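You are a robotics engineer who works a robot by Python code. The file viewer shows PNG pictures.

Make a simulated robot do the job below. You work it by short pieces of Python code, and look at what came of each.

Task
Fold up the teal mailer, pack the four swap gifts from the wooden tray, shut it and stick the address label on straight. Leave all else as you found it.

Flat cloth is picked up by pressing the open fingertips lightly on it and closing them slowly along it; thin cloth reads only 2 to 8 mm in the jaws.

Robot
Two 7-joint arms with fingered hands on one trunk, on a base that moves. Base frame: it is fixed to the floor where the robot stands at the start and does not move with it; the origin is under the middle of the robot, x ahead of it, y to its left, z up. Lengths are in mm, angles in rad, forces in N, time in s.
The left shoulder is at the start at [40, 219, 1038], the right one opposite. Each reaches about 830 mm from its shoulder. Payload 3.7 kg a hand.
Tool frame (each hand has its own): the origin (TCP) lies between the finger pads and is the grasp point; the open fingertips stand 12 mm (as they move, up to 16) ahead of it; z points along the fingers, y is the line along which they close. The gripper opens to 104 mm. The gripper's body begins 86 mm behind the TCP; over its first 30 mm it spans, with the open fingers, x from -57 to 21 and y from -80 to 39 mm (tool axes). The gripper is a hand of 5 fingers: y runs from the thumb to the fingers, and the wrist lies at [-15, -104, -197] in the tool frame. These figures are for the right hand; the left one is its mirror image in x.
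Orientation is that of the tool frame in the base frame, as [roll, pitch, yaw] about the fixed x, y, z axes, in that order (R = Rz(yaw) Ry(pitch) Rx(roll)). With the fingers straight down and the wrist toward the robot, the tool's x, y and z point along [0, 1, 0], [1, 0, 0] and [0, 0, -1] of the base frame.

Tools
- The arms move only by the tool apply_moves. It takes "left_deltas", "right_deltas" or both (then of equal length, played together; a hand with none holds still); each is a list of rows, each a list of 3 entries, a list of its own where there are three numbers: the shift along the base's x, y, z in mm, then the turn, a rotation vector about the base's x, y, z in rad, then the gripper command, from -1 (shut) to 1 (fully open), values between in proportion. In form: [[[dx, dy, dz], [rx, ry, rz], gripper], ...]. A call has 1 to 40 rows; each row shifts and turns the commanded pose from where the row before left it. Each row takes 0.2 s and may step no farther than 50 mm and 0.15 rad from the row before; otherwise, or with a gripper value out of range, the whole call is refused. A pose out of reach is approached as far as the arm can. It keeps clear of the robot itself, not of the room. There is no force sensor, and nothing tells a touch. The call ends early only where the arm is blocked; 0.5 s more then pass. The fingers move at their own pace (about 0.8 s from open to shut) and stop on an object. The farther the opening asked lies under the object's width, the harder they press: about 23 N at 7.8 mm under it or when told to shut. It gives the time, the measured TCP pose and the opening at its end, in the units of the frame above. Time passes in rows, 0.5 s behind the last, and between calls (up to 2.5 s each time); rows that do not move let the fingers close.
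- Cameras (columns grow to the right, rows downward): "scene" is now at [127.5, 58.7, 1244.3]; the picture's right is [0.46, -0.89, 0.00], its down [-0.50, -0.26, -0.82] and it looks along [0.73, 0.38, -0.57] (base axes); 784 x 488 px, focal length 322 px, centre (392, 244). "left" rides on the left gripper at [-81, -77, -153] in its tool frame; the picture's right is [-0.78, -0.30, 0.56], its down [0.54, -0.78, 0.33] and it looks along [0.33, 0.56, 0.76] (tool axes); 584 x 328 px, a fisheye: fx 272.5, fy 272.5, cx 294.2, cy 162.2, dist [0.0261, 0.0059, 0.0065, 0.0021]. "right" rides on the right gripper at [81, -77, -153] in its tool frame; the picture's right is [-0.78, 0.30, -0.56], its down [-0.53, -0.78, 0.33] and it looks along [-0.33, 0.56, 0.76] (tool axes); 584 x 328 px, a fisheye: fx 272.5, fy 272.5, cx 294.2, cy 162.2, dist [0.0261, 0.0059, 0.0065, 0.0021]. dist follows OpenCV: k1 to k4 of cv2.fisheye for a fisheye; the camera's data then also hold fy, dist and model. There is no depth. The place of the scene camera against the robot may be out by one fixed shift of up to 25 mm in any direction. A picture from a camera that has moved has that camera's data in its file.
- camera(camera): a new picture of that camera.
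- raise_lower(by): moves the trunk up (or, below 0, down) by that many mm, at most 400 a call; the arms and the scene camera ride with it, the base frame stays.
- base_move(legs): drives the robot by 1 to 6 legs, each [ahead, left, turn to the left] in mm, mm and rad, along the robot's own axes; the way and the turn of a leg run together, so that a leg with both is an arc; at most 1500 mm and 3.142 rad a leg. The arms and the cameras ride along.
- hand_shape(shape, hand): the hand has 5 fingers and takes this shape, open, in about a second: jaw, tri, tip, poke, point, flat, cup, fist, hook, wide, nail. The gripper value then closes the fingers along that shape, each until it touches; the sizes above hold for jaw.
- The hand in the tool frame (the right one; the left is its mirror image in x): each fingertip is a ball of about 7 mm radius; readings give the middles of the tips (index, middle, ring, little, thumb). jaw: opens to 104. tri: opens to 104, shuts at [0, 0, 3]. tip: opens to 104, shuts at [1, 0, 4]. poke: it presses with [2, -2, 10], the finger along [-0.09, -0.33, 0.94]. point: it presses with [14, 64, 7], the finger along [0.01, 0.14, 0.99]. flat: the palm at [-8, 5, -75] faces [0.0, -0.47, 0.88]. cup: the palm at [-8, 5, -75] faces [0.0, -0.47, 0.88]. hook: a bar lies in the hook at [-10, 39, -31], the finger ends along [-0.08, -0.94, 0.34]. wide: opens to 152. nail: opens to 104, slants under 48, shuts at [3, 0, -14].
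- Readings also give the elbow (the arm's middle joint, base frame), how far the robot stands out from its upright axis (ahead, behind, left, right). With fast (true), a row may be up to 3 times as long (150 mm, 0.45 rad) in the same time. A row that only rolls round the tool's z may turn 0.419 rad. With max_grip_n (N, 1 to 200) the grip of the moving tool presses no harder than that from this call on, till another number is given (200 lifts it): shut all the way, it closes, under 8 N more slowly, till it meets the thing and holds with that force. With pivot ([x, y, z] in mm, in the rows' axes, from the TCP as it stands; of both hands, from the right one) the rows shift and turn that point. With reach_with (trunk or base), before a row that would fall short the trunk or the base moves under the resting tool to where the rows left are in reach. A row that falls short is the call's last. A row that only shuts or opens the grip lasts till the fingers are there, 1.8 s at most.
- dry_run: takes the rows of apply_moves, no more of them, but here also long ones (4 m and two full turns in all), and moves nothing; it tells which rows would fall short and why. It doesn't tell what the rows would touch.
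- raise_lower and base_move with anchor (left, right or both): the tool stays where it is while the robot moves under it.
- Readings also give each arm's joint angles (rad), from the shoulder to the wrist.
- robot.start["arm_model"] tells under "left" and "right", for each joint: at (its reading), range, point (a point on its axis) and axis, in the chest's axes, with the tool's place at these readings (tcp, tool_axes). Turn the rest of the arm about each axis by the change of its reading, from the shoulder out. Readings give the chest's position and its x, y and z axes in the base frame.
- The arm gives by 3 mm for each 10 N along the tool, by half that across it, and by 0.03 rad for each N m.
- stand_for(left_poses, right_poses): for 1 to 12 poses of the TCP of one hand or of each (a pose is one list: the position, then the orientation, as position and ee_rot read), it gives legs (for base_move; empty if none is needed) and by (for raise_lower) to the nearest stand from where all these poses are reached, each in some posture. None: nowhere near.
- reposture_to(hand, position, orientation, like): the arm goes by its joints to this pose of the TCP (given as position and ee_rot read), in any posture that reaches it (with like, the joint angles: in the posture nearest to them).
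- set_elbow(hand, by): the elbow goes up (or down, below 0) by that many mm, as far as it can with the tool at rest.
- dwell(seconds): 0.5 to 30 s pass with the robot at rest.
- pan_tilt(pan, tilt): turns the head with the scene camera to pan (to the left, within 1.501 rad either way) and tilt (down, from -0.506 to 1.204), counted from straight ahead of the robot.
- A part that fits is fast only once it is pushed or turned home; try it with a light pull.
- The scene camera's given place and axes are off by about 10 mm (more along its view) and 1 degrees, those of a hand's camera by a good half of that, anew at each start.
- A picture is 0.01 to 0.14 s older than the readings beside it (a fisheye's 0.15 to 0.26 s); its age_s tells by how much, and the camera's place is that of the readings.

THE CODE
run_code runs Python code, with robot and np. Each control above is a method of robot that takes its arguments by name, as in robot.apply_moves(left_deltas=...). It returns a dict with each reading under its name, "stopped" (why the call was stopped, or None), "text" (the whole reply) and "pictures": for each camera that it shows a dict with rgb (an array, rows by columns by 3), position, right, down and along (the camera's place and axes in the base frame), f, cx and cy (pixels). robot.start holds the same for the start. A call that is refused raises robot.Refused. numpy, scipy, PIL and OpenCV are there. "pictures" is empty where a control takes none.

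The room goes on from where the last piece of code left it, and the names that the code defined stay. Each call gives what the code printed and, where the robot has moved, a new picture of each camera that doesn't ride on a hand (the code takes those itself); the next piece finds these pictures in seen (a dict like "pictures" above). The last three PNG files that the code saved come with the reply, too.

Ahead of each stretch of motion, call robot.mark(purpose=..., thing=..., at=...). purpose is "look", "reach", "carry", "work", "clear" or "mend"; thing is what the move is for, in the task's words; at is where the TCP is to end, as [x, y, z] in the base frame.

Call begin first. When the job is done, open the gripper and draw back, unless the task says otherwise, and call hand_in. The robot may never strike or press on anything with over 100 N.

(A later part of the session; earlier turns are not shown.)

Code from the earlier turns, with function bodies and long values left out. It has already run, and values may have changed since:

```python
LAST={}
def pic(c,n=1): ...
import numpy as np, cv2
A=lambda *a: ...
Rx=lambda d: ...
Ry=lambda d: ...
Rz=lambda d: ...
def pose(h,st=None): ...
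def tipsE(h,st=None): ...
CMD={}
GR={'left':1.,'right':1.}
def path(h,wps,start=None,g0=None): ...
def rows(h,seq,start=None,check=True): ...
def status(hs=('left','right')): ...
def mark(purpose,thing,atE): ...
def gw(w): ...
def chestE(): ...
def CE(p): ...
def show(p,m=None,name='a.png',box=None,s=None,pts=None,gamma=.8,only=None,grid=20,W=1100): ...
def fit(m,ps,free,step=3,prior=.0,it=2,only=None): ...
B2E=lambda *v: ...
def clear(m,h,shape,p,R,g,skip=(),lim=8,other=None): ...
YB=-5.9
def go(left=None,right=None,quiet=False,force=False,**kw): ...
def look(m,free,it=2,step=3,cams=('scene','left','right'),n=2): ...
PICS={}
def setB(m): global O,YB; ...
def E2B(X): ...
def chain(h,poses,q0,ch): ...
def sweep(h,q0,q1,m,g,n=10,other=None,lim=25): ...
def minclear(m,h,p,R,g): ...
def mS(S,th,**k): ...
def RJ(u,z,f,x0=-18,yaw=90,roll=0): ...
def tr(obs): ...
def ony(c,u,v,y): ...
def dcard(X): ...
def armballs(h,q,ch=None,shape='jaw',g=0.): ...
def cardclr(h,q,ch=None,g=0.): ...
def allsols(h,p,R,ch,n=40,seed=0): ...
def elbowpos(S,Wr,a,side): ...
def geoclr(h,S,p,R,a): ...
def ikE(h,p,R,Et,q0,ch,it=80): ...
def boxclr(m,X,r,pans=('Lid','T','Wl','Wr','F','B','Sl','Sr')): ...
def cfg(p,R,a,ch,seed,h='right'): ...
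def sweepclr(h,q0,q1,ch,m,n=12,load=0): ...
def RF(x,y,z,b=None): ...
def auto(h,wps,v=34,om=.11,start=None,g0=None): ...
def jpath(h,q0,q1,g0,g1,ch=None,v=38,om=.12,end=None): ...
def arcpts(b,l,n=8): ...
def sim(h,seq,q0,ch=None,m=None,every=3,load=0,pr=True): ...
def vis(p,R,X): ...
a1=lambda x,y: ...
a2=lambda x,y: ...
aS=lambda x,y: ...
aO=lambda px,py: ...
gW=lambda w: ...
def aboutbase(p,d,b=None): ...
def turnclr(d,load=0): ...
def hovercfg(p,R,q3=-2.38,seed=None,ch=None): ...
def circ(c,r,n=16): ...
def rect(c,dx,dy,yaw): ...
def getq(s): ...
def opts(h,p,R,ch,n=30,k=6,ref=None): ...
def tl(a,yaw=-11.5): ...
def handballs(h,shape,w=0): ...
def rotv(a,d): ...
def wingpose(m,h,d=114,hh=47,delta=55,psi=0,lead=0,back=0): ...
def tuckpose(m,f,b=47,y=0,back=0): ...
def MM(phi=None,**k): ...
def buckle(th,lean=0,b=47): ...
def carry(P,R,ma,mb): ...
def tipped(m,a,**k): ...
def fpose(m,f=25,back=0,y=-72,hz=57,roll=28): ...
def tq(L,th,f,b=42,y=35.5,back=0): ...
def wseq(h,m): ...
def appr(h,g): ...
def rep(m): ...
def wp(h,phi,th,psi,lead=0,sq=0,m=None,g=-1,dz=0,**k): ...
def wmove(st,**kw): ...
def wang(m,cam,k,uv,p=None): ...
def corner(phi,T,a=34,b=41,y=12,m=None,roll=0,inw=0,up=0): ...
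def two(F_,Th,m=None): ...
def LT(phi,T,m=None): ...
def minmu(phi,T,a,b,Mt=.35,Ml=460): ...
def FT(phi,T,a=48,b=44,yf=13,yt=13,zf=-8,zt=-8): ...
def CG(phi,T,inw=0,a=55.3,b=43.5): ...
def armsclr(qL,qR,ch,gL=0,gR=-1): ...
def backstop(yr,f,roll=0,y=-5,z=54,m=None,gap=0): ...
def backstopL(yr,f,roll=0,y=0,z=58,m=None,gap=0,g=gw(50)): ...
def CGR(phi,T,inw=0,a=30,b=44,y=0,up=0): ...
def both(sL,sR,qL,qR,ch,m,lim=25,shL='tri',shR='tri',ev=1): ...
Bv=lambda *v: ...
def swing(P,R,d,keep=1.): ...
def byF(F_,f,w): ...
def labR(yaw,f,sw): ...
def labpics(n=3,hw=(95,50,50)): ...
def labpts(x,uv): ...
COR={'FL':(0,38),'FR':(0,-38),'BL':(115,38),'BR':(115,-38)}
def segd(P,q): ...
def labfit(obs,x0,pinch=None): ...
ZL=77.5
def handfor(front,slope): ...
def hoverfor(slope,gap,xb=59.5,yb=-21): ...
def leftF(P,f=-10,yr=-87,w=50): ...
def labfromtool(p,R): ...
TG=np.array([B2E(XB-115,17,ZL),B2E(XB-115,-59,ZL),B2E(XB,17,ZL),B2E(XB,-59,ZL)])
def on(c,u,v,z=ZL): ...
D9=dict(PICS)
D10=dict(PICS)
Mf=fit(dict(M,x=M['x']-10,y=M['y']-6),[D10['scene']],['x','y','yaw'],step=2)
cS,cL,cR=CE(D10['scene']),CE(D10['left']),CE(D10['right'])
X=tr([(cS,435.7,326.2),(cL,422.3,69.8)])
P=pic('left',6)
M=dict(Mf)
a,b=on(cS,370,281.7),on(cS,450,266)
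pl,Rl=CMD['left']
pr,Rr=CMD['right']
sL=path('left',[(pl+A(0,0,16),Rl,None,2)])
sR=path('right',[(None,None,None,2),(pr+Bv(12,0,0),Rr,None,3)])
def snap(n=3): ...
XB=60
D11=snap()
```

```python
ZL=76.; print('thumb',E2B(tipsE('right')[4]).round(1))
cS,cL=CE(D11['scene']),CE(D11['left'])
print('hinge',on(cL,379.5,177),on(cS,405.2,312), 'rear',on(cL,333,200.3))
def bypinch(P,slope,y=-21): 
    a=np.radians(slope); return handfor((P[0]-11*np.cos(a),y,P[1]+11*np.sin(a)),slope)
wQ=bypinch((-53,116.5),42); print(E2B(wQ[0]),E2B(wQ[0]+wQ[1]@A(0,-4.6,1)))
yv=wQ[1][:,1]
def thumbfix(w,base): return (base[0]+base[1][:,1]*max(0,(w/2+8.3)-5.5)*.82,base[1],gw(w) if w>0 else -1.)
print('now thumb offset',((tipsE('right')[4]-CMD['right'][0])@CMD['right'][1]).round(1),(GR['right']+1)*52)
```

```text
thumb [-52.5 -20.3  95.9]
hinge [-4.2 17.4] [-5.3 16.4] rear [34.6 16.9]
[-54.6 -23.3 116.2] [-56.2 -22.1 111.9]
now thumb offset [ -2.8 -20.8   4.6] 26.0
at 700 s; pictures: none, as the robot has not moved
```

```python
Rq=wQ[1]; TH=wQ[0]+Rq@A(0,-4.6,1)
def tf(w,TH=TH,R=Rq): return (TH-R@(A(0,-(w/2+7.8),3.3) if w>0 else A(0,-4.6,1)),R,gw(w) if w>0 else -1.)
g26=GR['right']
sR=path('right',[(tf(26,TH-A(0,0,2))[0],Rq,g26,3)])+[tf(18),tf(10),tf(3),tf(0),tf(0)]
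pl,Rl=CMD['left']
wS=leftF((14,42,80.5),f=-12); wS1=leftF((16,40,96),f=-12)
sL=path('left',[(wS1[0],wS1[1],None,4),(leftF((14,42,86),f=-12)[0],None,None,2),(wS[0],None,None,2)])
both(sL,sR,A(LAST['left_joint angles']),A(LAST['right_joint angles']),chestE(),M,lim=12)
mark('mend','address label',wQ[0])
go(left=sL,right=sR)
D12=snap(); print(LAST['left_fingertips'],LAST['right_fingertips']); print(np.array([E2B(t) for t in tipsE('left')[:2]]).round(1))
```

```text
0 [ 39.  35. 107.] [-47. -24. 120.] arms 55 card 163 mg 0.73 0.56  [] ['Lid-thumb 12']
1 [ 27.  53. 107.] [-47. -26. 125.] arms 51 card 165 mg 0.78 0.55  [] []
2 [ 19.  65. 107.] [-48. -27. 129.] arms 51 card 166 mg 0.77 0.53  [] []
3 [ 14.  71. 107.] [-50. -26. 127.] arms 54 card 167 mg 0.77 0.53  ['Lid-middle 12'] []
4 [ 13.  72. 102.] [-52. -26. 124.] arms 56 card 167 mg 0.77 0.53  ['Lid-middle 8'] []
5 [12. 73. 97.] [-54. -25. 121.] arms 58 card 168 mg 0.78 0.53  ['Lid-middle 2'] []
6 [12. 73. 93.] [-55. -23. 116.] arms 57 card 168 mg 0.79 0.55  ['Lid-middle -1'] []
7 [12. 73. 91.] [-55. -23. 116.] arms 57 card 168 mg 0.79 0.55  ['Lid-middle -4'] []
left at [561.1 854.3 944.1] err [ 0.6 -0.9  1. ] rot err [-0.1 -0.1  0.1] w 50.7 elbow [ 309. 1098. 1145.] q [1.25, 0.45, -1.31, 1.44, 1.4, -1.23, -0.32]
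right at [544.7 738.3 968.6] err [-2.  -0.7  0.4] rot err [ 0.1  0.1 -0.1] w 12.7 elbow [254. 314. 986.] q [0.22, 0.7, -0.88, 1.97, -1.38, -0.46, 2.31]
a.png box (169, 132, 389, 319) s 4.7
b.png box (240, 10, 500, 270) s 3.4
c.png box (370, 240, 500, 350) s 8.0
[[-7.7, 32.2, 4.0], [8.2, 31.6, 3.9], [25.3, -6.6, -56.0], [36.7, -8.2, -61.6], [-0.1, -33.6, 2.7]] [[8.2, 9.4, 2.3], [-9.2, 7.1, 2.3], [-24.7, -6.3, -64.5], [-36.2, -7.0, -68.6], [1.0, -3.3, -1.0]]
[[ 6.5 40.6 81.6]
 [22.3 42.  81.8]]
at 702 s; pictures: scene, a.png, b.png, c.png
```

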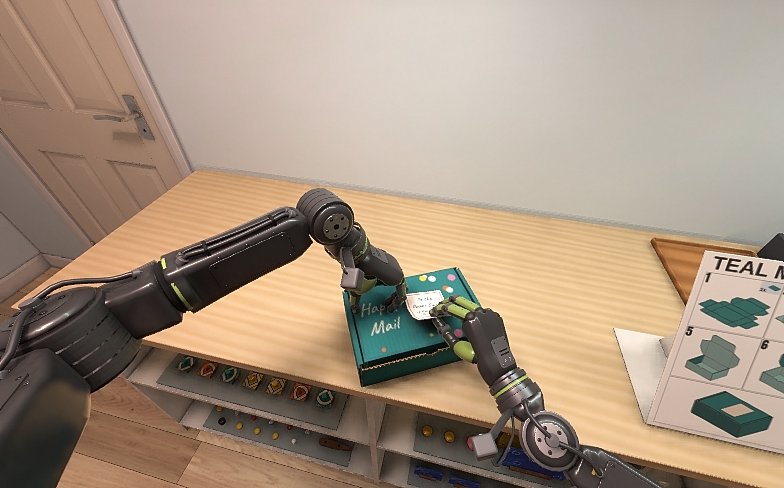

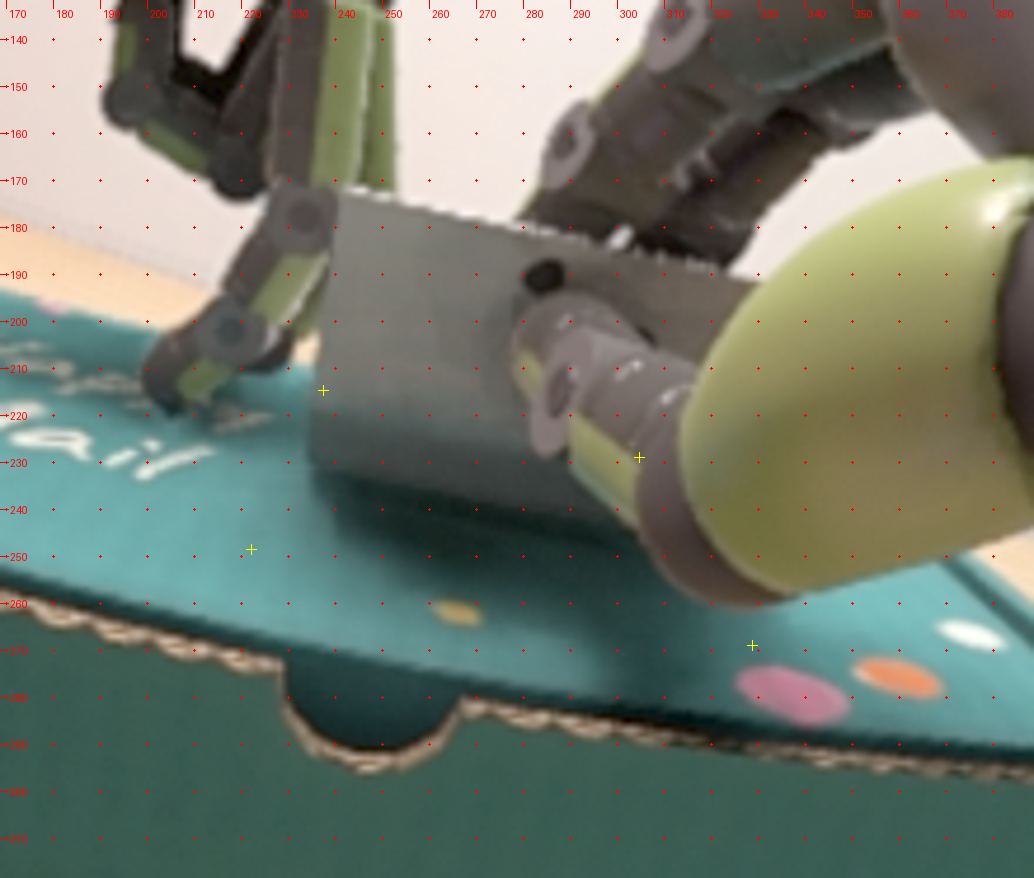

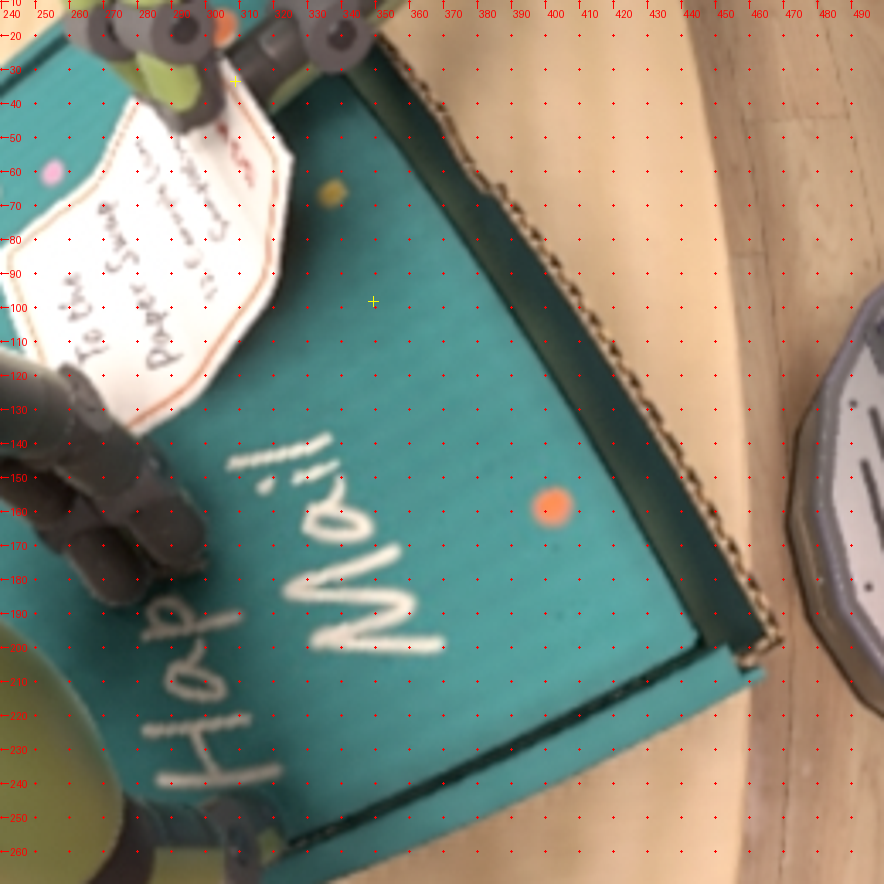

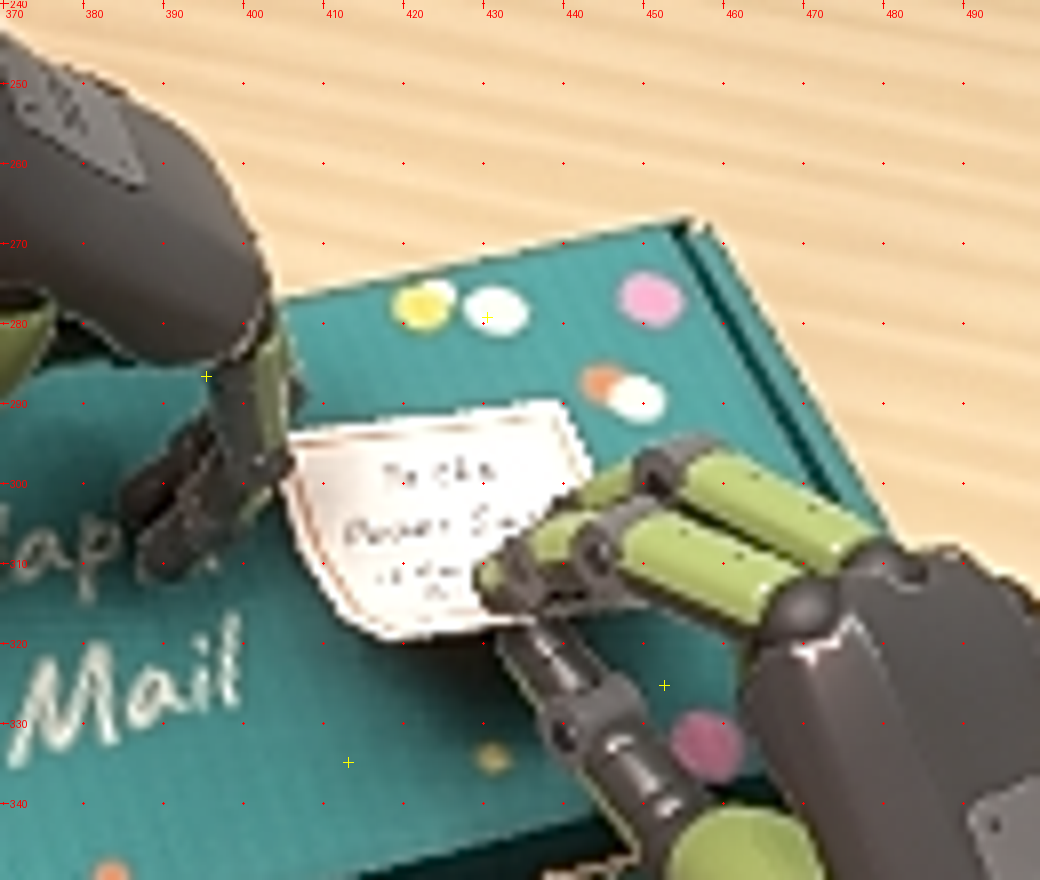

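```python
Mf=fit(M,[D12['scene']],['x','y','yaw'],step=2); M=dict(Mf); setB(M)
cS,cL,cR=CE(D12['scene']),CE(D12['left']),CE(D12['right'])
show(D12['left'],None,'a.png',box=(215,0,345,150),grid=10); show(D12['scene'],None,'b.png',box=(395,275,465,330),grid=10)
show(D12['right'],None,'c.png',box=(215,160,345,265),grid=10,gamma=.6)
```

```text
{'x': 582.3, 'y': 779.7, 'yaw': 28.5}
a.png box (215, 0, 345, 150) s 5.9
b.png box (395, 275, 465, 330) s 15.7
c.png box (215, 160, 345, 265) s 8.4
at 702 s; pictures: a.png, b.png, c.png
```

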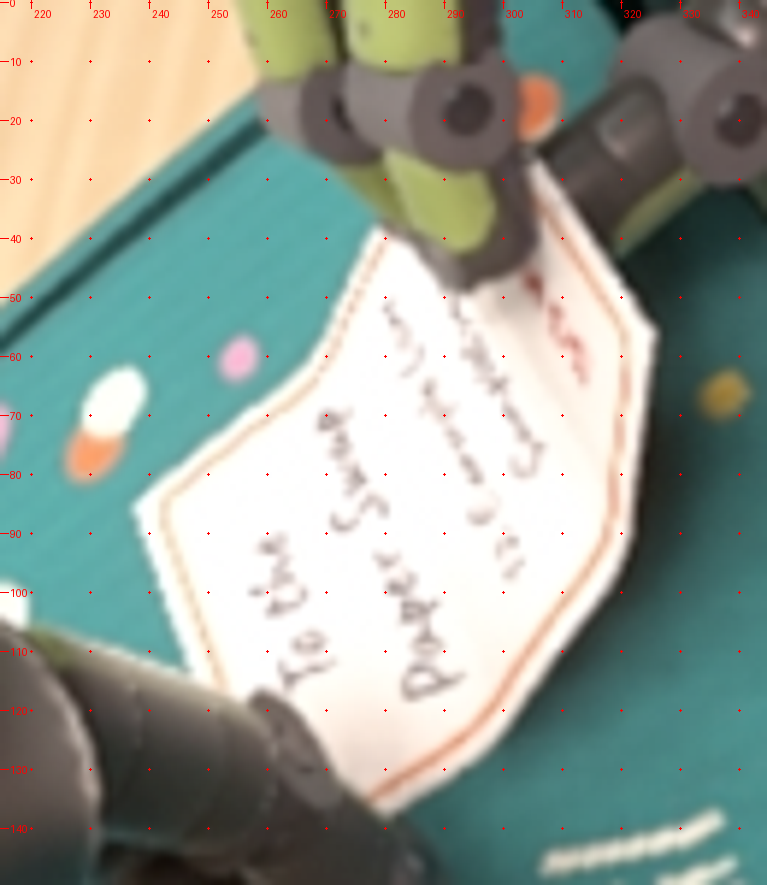

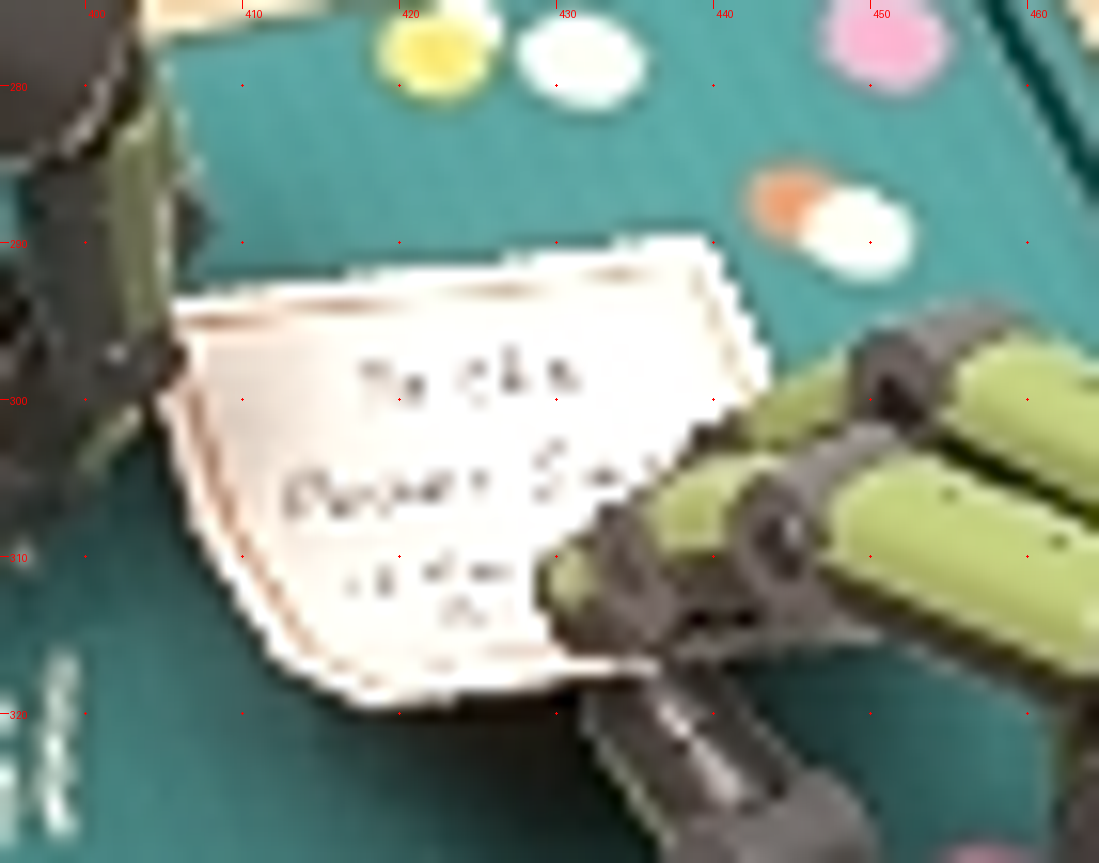

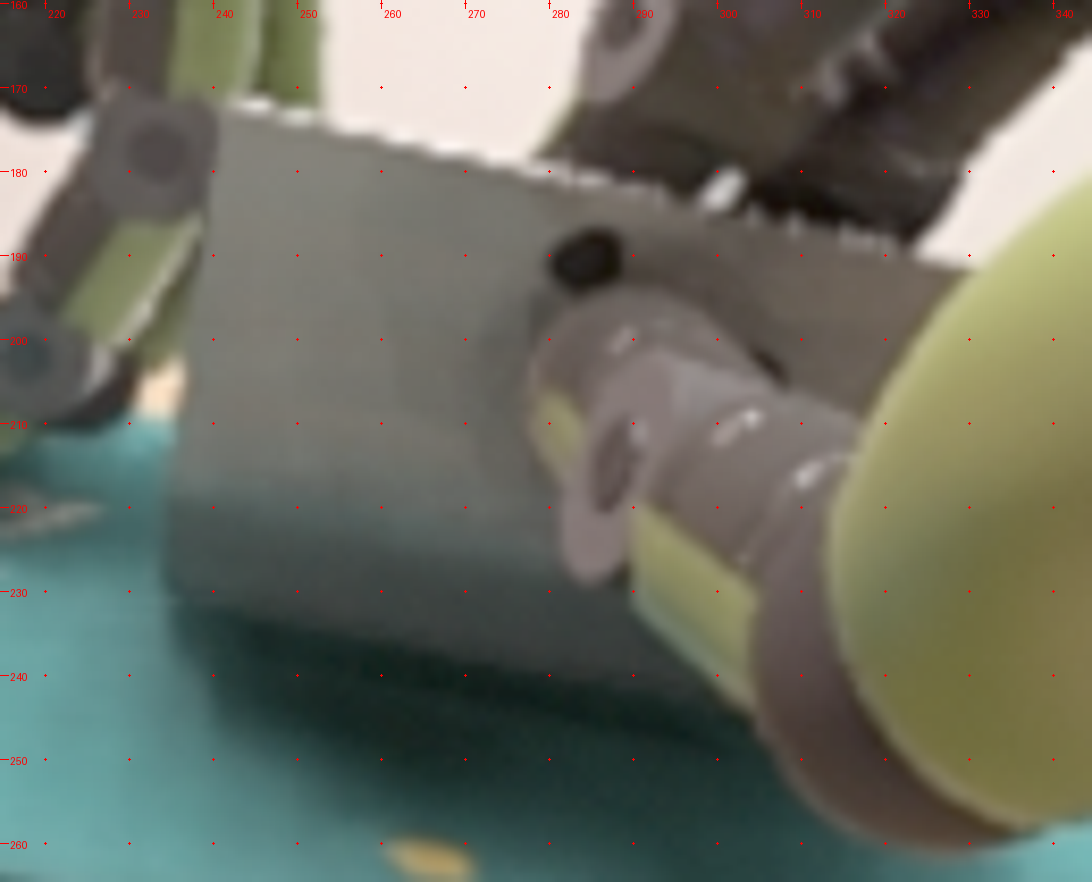

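```python
a,b=on(cS,403.8,294),on(cS,439.5,289.3); print('label rear',a,b,'angle %.1f'%np.degrees(np.arctan2(-(a-b)[0],(a-b)[1])))
W=[bypinch((-36,136),42,y=-19),bypinch((-22,158),39,y=-20),bypinch((-16,176),35,y=-21)]
sR=path('right',[(W[0][0],W[0][1],-1.,3),(W[1][0],W[1][1],-1.,3),(W[2][0],W[2][1],-1.,2)])
pl,Rl=CMD['left']; sL=[(pl-A(0,0,1),Rl,GR['left'])]
both(sL,sR,A(LAST['left_joint angles']),A(LAST['right_joint angles']),chestE(),M,lim=0,ev=2)
mark('mend','address label',sR[-1][0])
go(left=sL,right=sR)
D13=snap()
show(D13['left'],None,'b.png',box=(180,0,400,200),grid=10)
```

```text
label rear [40.2 10.4] [ 32.7 -62.5] angle -5.9
0 [17. 77. 90.] [-46. -20. 122.] arms 55 card 166 mg 0.78 0.54  ['Lid-middle -5'] []
2 [17. 77. 90.] [-38. -21. 136.] arms 50 card 164 mg 0.78 0.53  ['Lid-middle -5'] []
4 [17. 77. 90.] [-28. -22. 150.] arms 46 card 161 mg 0.78 0.54  ['Lid-middle -5'] []
6 [17. 77. 90.] [-20. -23. 166.] arms 43 card 159 mg 0.78 0.56  ['Lid-middle -5'] []
7 [17. 77. 90.] [-18. -23. 176.] arms 44 card 159 mg 0.78 0.56  ['Lid-middle -5'] []
left at [561.5 854.4 944.1] err [ 1.  -0.8  2. ] rot err [-0.3 -0.3  0.1] w 50.3 elbow [ 309. 1095. 1142.] q [1.25, 0.45, -1.3, 1.44, 1.4, -1.23, -0.32]
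right at [ 578.1  751.7 1025.7] err [ 0.2  0.8 -1.8] rot err [-0.2 -0.2 -0.1] w 1.3 elbow [283. 334. 987.] q [0.32, 0.65, -0.83, 1.95, -1.41, -0.42, 2.34]
a.png box (169, 132, 389, 319) s 4.7
b.png box (240, 10, 500, 270) s 3.4
c.png box (370, 240, 500, 350) s 8.0
b.png box (180, 0, 400, 200) s 4.4
at 704 s; pictures: scene, a.png, c.png, b.png
```

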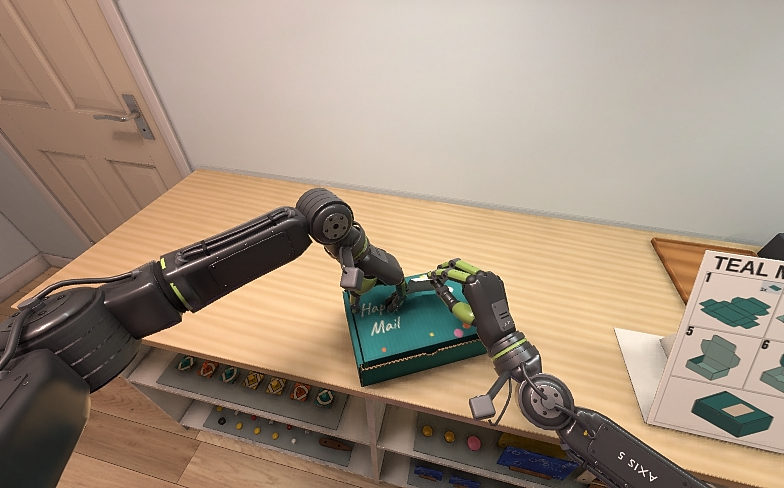

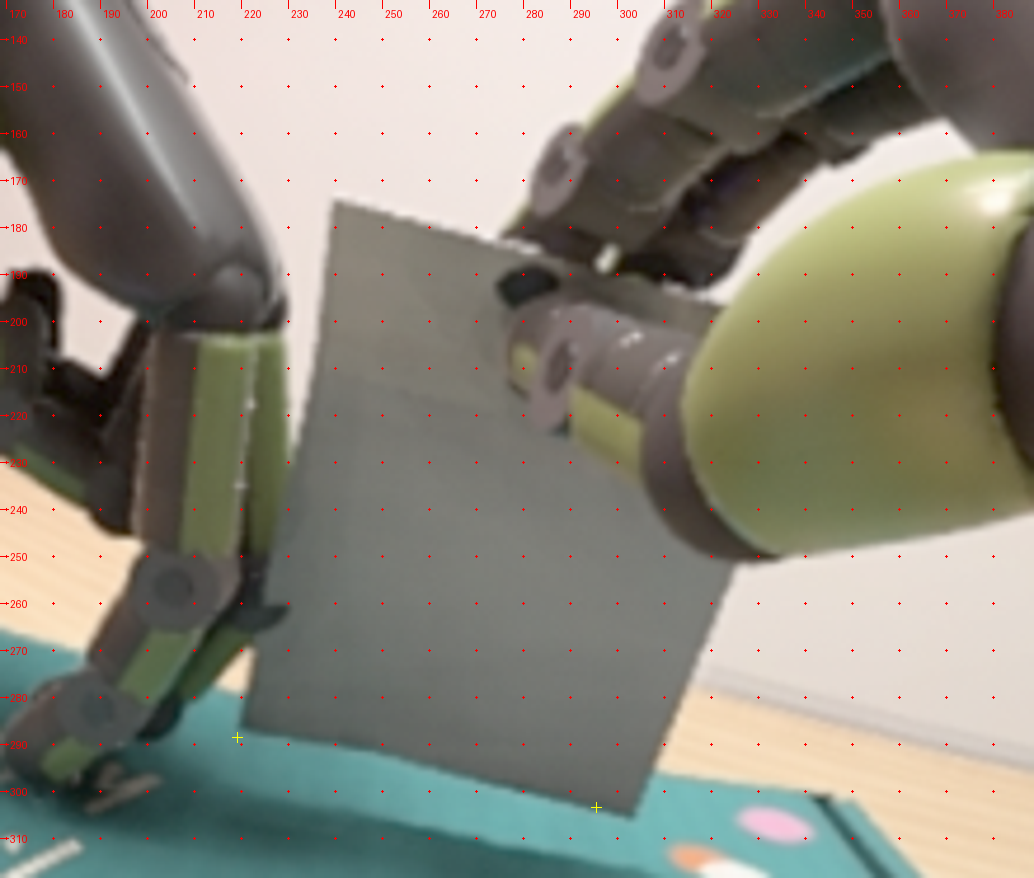

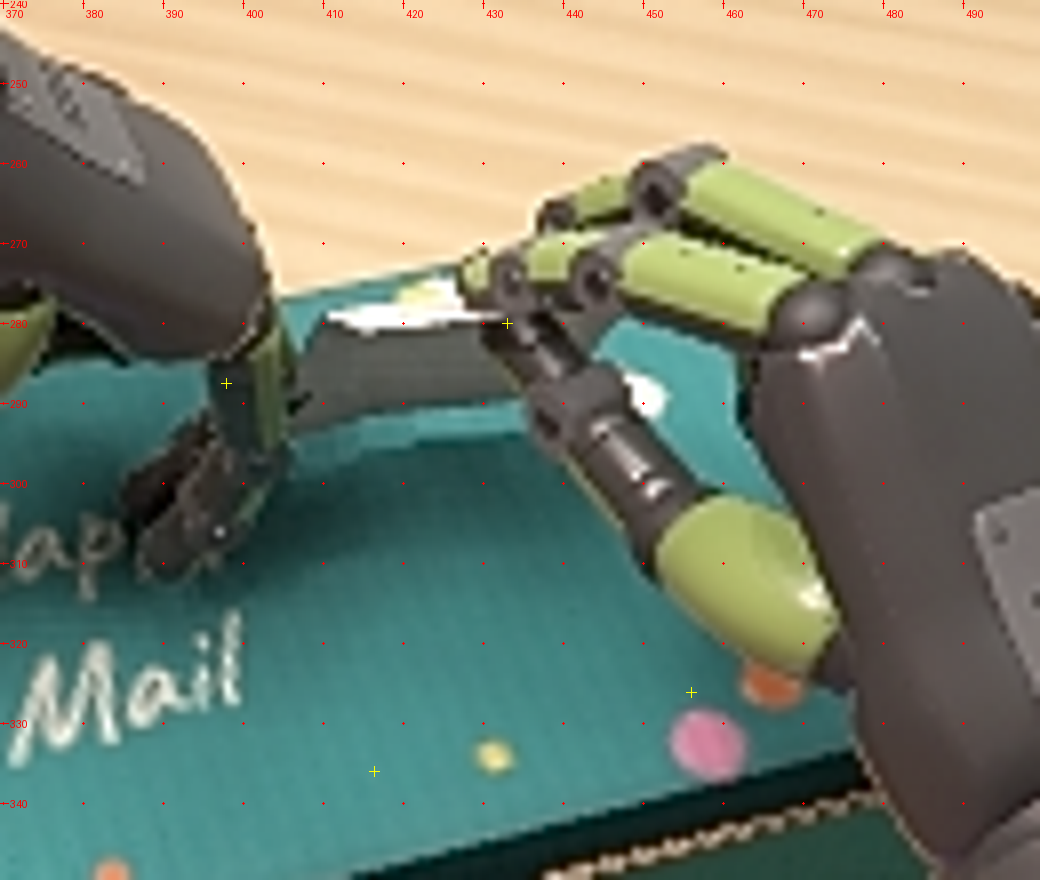

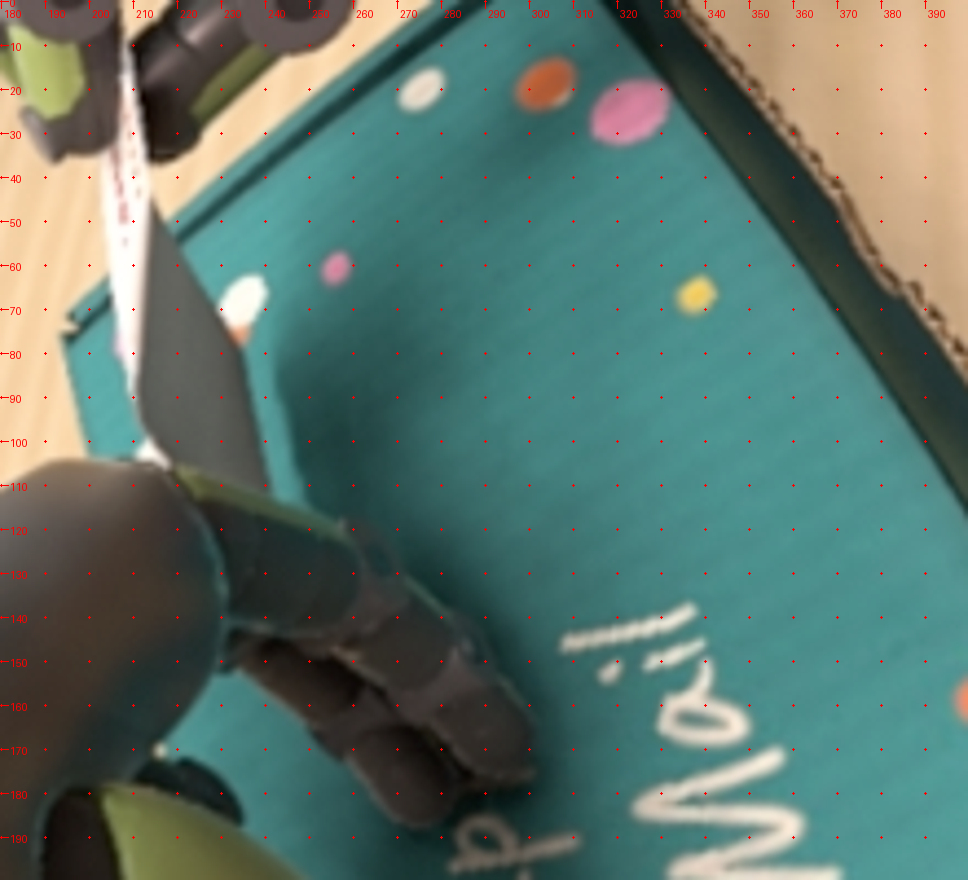

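```python
w1=leftF((17,66,88),f=-12); w2=leftF((52,48,118),f=-10)
sL=path('left',[(w1[0],w1[1],None,2),(w2[0],w2[1],None,3)])
mark('mend','address label',w2[0])
go(left=sL)
D14=snap()
show(D14['left'],None,'b.png',box=(220,0,440,200),grid=10)
```

```text
left at [587.8 873.8 979.6] err [-1.   0.6  0.1] rot err [ 0.   0.2 -0. ] w 51.0 elbow [ 315. 1092. 1159.] q [1.31, 0.44, -1.25, 1.32, 1.48, -1.28, -0.43]
a.png box (169, 132, 389, 319) s 4.7
b.png box (240, 10, 500, 270) s 3.4
c.png box (370, 240, 500, 350) s 8.0
b.png box (220, 0, 440, 200) s 4.4
at 705 s; pictures: scene, a.png, c.png, b.png
```

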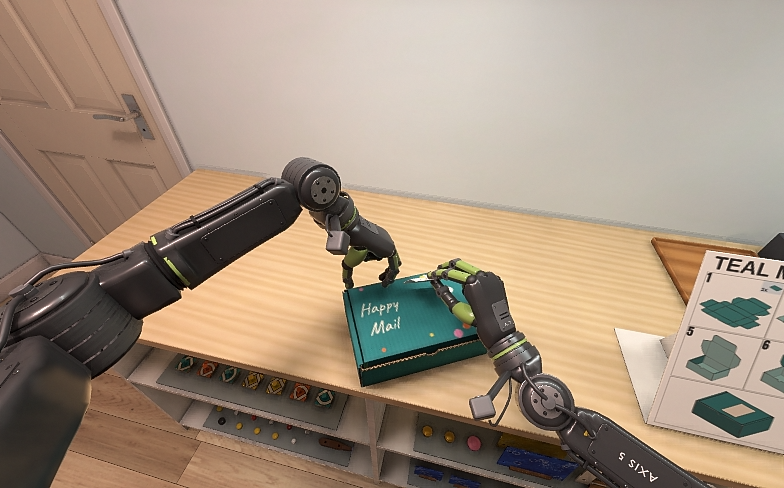

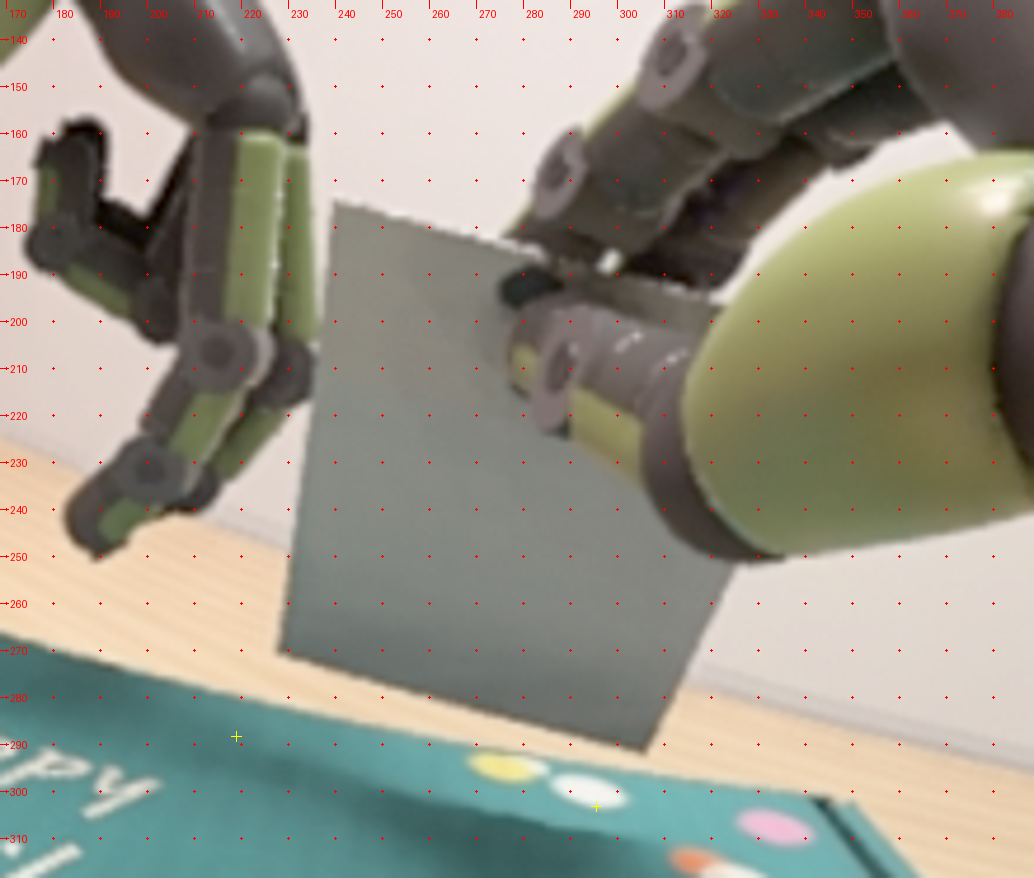

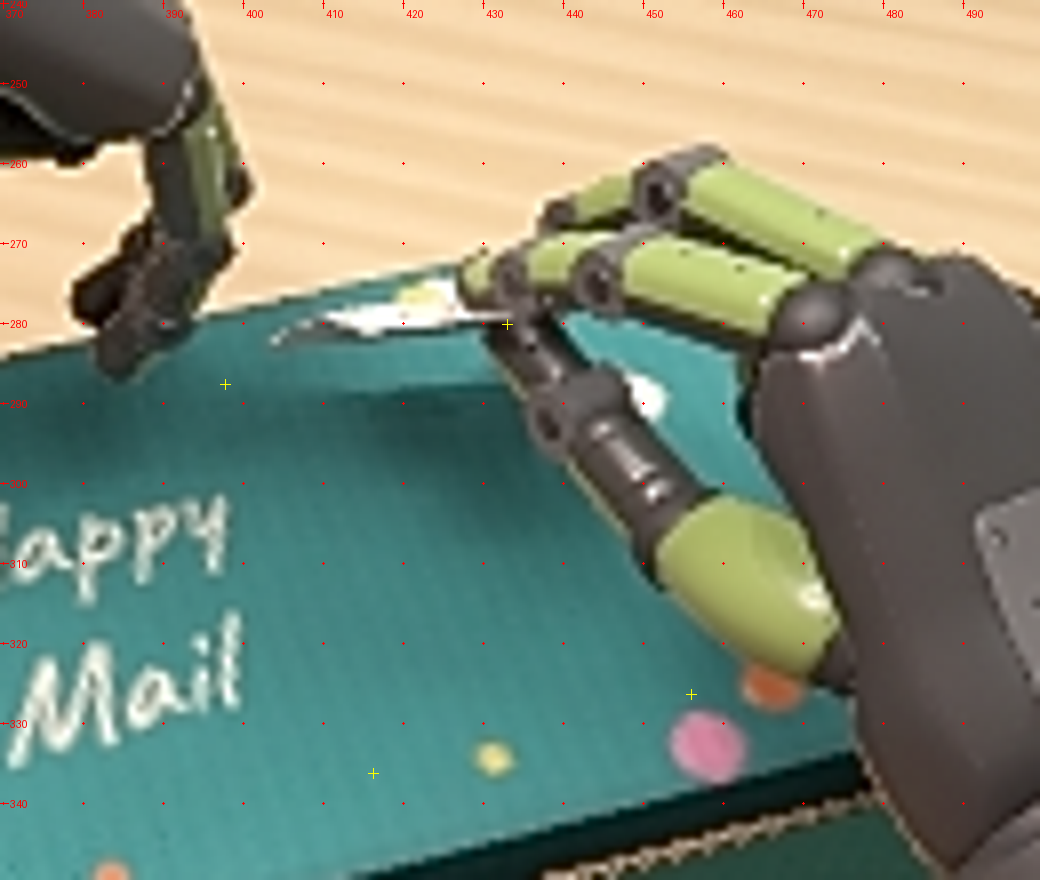

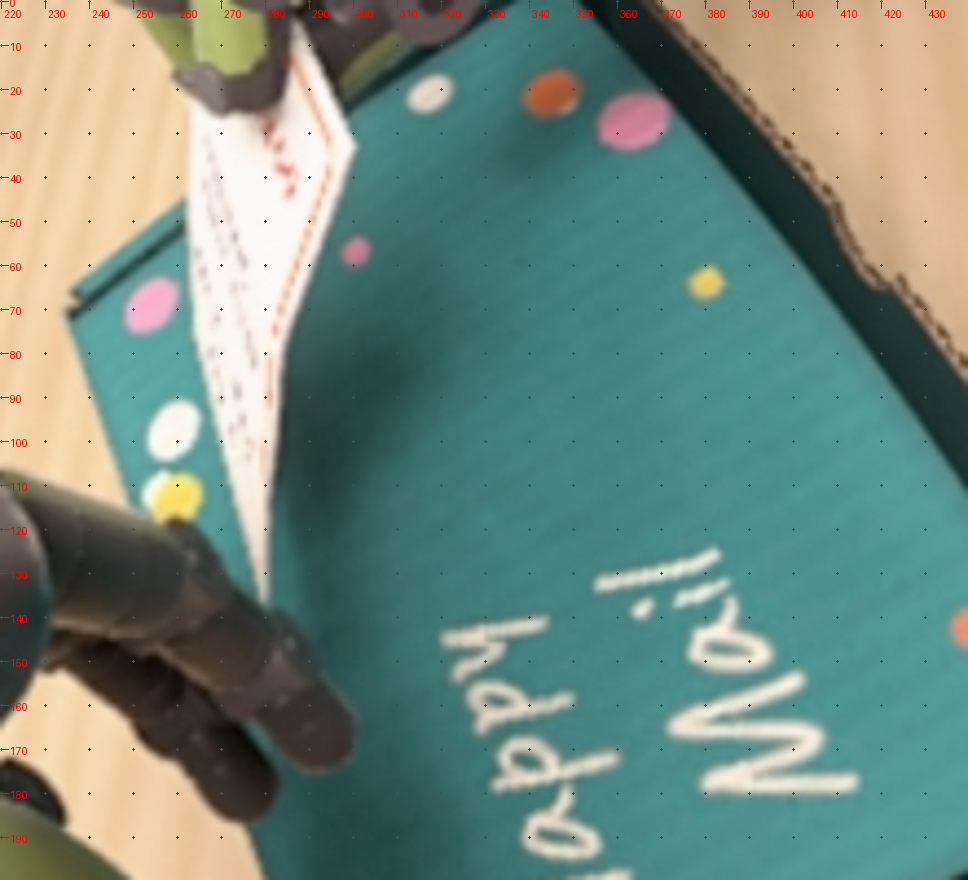

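```python
Mf=fit(M,[D14['scene']],['x','y','yaw'],step=1.5); M=dict(Mf); setB(M)
cS,cL,cR=CE(D14['scene']),CE(D14['left']),CE(D14['right']); p7,R7=pose('right'); x7=labfromtool(p7,R7)
obsR=[(cR,'FL',239.3,174.2,1),(cR,'BL',227.5,270.5,1),(cR,'BR',306.3,292,1),(cR,'F',323,197.5,1),(cR,'R',325,252,1),(cR,'L',234.3,225,1)]
obsL=[(cL,'FL',300.7,32.8,1),(cL,'F',287,3,1),(cL,'L',284.3,80,1),(cL,'L',280.7,125,1),(cL,'B',272,110,1),(cL,'R',262,50,1)]
obsS=[(cS,'BL',403.3,283,1),(cS,'F',430,279.5,1)]
for ob in(obsR,obsR+obsL,obsR+obsL+obsS):
    x_=labfit(ob,x7,p7+R7@A(0,1,2)); Rl_=Rz(x_[3])@Ry(x_[4])@Rx(x_[5])
    print('   corners',np.array([E2B(c) for c in labpts(x_,list(COR.values()))]).round(1).tolist(),'width axis',(Rz(-YB)@Rl_[:,1]).round(3).tolist(),'pinch',((p7+R7@A(0,1,2)-x_[:3])@Rl_).round(1))
```

```text
{'x': 581.6, 'y': 778.1, 'yaw': 28.3}
[ 571.   747.9 1034.5   25.2   36.5    3.3   20.1] res [-0.1  0.  -0.4 -0.   0.2 -0.2  0.2  0.7 -0.3 -0.7  0.3]
   corners [[-20.3, 16.2, 184.3], [-27.1, -59.4, 180.8], [54.2, 13.6, 98.1], [47.4, -62.0, 94.5]] width axis [0.089, 0.995, 0.047] pinch [13.7  0.7 -1. ]
[ 572.1  749.6 1034.7   24.8   43.1    3.    11.3] res [-1.4  0.2 -0.5  1.8 -0.1  1.  -0.1  1.  -1.5 -0.6 -1.5  0.3  0.2 -1.4 -1.  -0.7 -0.5  0.1]
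   corners [[-18.2, 17.2, 184.1], [-25.5, -58.4, 181.2], [55.1, 13.4, 96.0], [47.8, -62.2, 93.1]] width axis [0.096, 0.995, 0.038] pinch [12.5 -0.2 -0.7]
[ 572.1  749.5 1034.7   24.7   43.     2.8   11.5] res [-1.4  0.2 -0.3  1.9  0.3  1.  -0.2  1.1 -1.4 -0.5 -1.5  0.4  0.2 -1.4 -0.9 -0.7 -1.9 -0.1 -0.2 -0.5  0.1]
   corners [[-18.2, 17.2, 184.1], [-25.6, -58.4, 181.4], [55.0, 13.2, 95.9], [47.6, -62.4, 93.2]] width axis [0.097, 0.995, 0.036] pinch [12.6 -0.2 -0.7]
at 705 s; pictures: none, as the robot has not moved
```

```python
x_=labfit(obsR+obsL,x7,p7+R7@A(0,1,2)); Rl_=Rz(x_[3])@Ry(x_[4])@Rx(x_[5])
TL=(R7.T@(x_[:3]-p7),R7.T@Rl_); DROOP=x_[6]; ZL=75.5; XB=60.5
tip=labpts(A(0,0,0,0,39,0,DROOP),[(115,0)])[0]; print(tip); X0,H0=tip[0],-tip[2]
KK=[(X0-1,H0+14,41),(X0,H0+7,39),(X0,H0+1,39),(np.sqrt(114.6**2-(H0-8)**2),H0-8,39),(94.5,64,40),(99.8,54,42),(102.6,46,44.5),(104,40,47)]
s=[handfor((XB-X,-21,ZL+h),sl_) for X,h,sl_ in KK]
wL=leftF((43,-17,ZL+7+24),f=-10)
sl=path('left',[(None,None,None,4),(wL[0],wL[1],None,4)])
both(sl,s,A(LAST['left_joint angles']),A(LAST['right_joint angles']),chestE(),M,lim=15)
print([(round(float(np.linalg.norm(r[0]))),round(float(np.linalg.norm(r[1])),2)) for r in rows('right',s,check=False)])
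assert not [c for c in clear(M,'right','tri',*s[-1],lim=3)]
mark('carry','address label',s[-1][0])
go(left=sl,right=s)
D15=snap()
```

```text
[ 572.1  749.6 1034.7   24.8   43.1    3.    11.3] res [-1.4  0.2 -0.5  1.8 -0.1  1.  -0.1  1.  -1.5 -0.6 -1.5  0.3  0.2 -1.4 -1.  -0.7 -0.5  0.1]
[ 79.4   0.  -82.7]
0 [ 51.  80. 128.] [-11. -22. 163.] arms 60 card 139 mg 0.73 0.26  [] []
1 [ 51.  80. 128.] [-12. -22. 156.] arms 60 card 135 mg 0.73 0.17  [] []
2 [ 51.  80. 128.] [-12. -22. 150.] arms 60 card 133 mg 0.73 0.15  [] []
3 [ 51.  80. 128.] [-19. -22. 141.] arms 65 card 133 mg 0.73 0.14  [] []
4 [ 51.  75. 127.] [-27. -22. 131.] arms 68 card 135 mg 0.74 0.14  [] []
5 [ 48.  60. 124.] [-33. -22. 120.] arms 66 card 136 mg 0.74 0.15  [] []
6 [ 45.  38. 120.] [-36. -22. 112.] arms 59 card 138 mg 0.73 0.19  [] ['F-thumb 10', 'Lid-thumb 9', 'T-thumb 11']
7 [ 41.  14. 116.] [-38. -22. 106.] arms 51 card 141 mg 0.66 0.24  [] ['F-thumb 7', 'Lid-thumb 4', 'T-thumb 6']
[(13, 0.11), (7, 0.03), (6, 0.0), (12, 0.0), (13, 0.02), (12, 0.03), (9, 0.04), (7, 0.04)]
left at [609.8 810.9 969.6] err [-1.6  0.8  1.6] rot err [0.1 0.1 0.2] w 50.9 elbow [ 342. 1039. 1161.] q [1.33, 0.26, -1.29, 1.17, 1.44, -1.23, -0.39]
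right at [559.7 739.6 956.5] err [ 0.7 -1.3 -1.3] rot err [ 0.2 -0.1  0. ] w 1.4 elbow [276. 314. 997.] q [0.32, 0.73, -0.96, 1.83, -1.81, -0.44, 2.79]
a.png box (169, 132, 389, 319) s 4.7
b.png box (240, 10, 500, 270) s 3.4
c.png box (370, 240, 500, 350) s 8.0
at 708 s; pictures: scene, a.png, b.png, c.png
```

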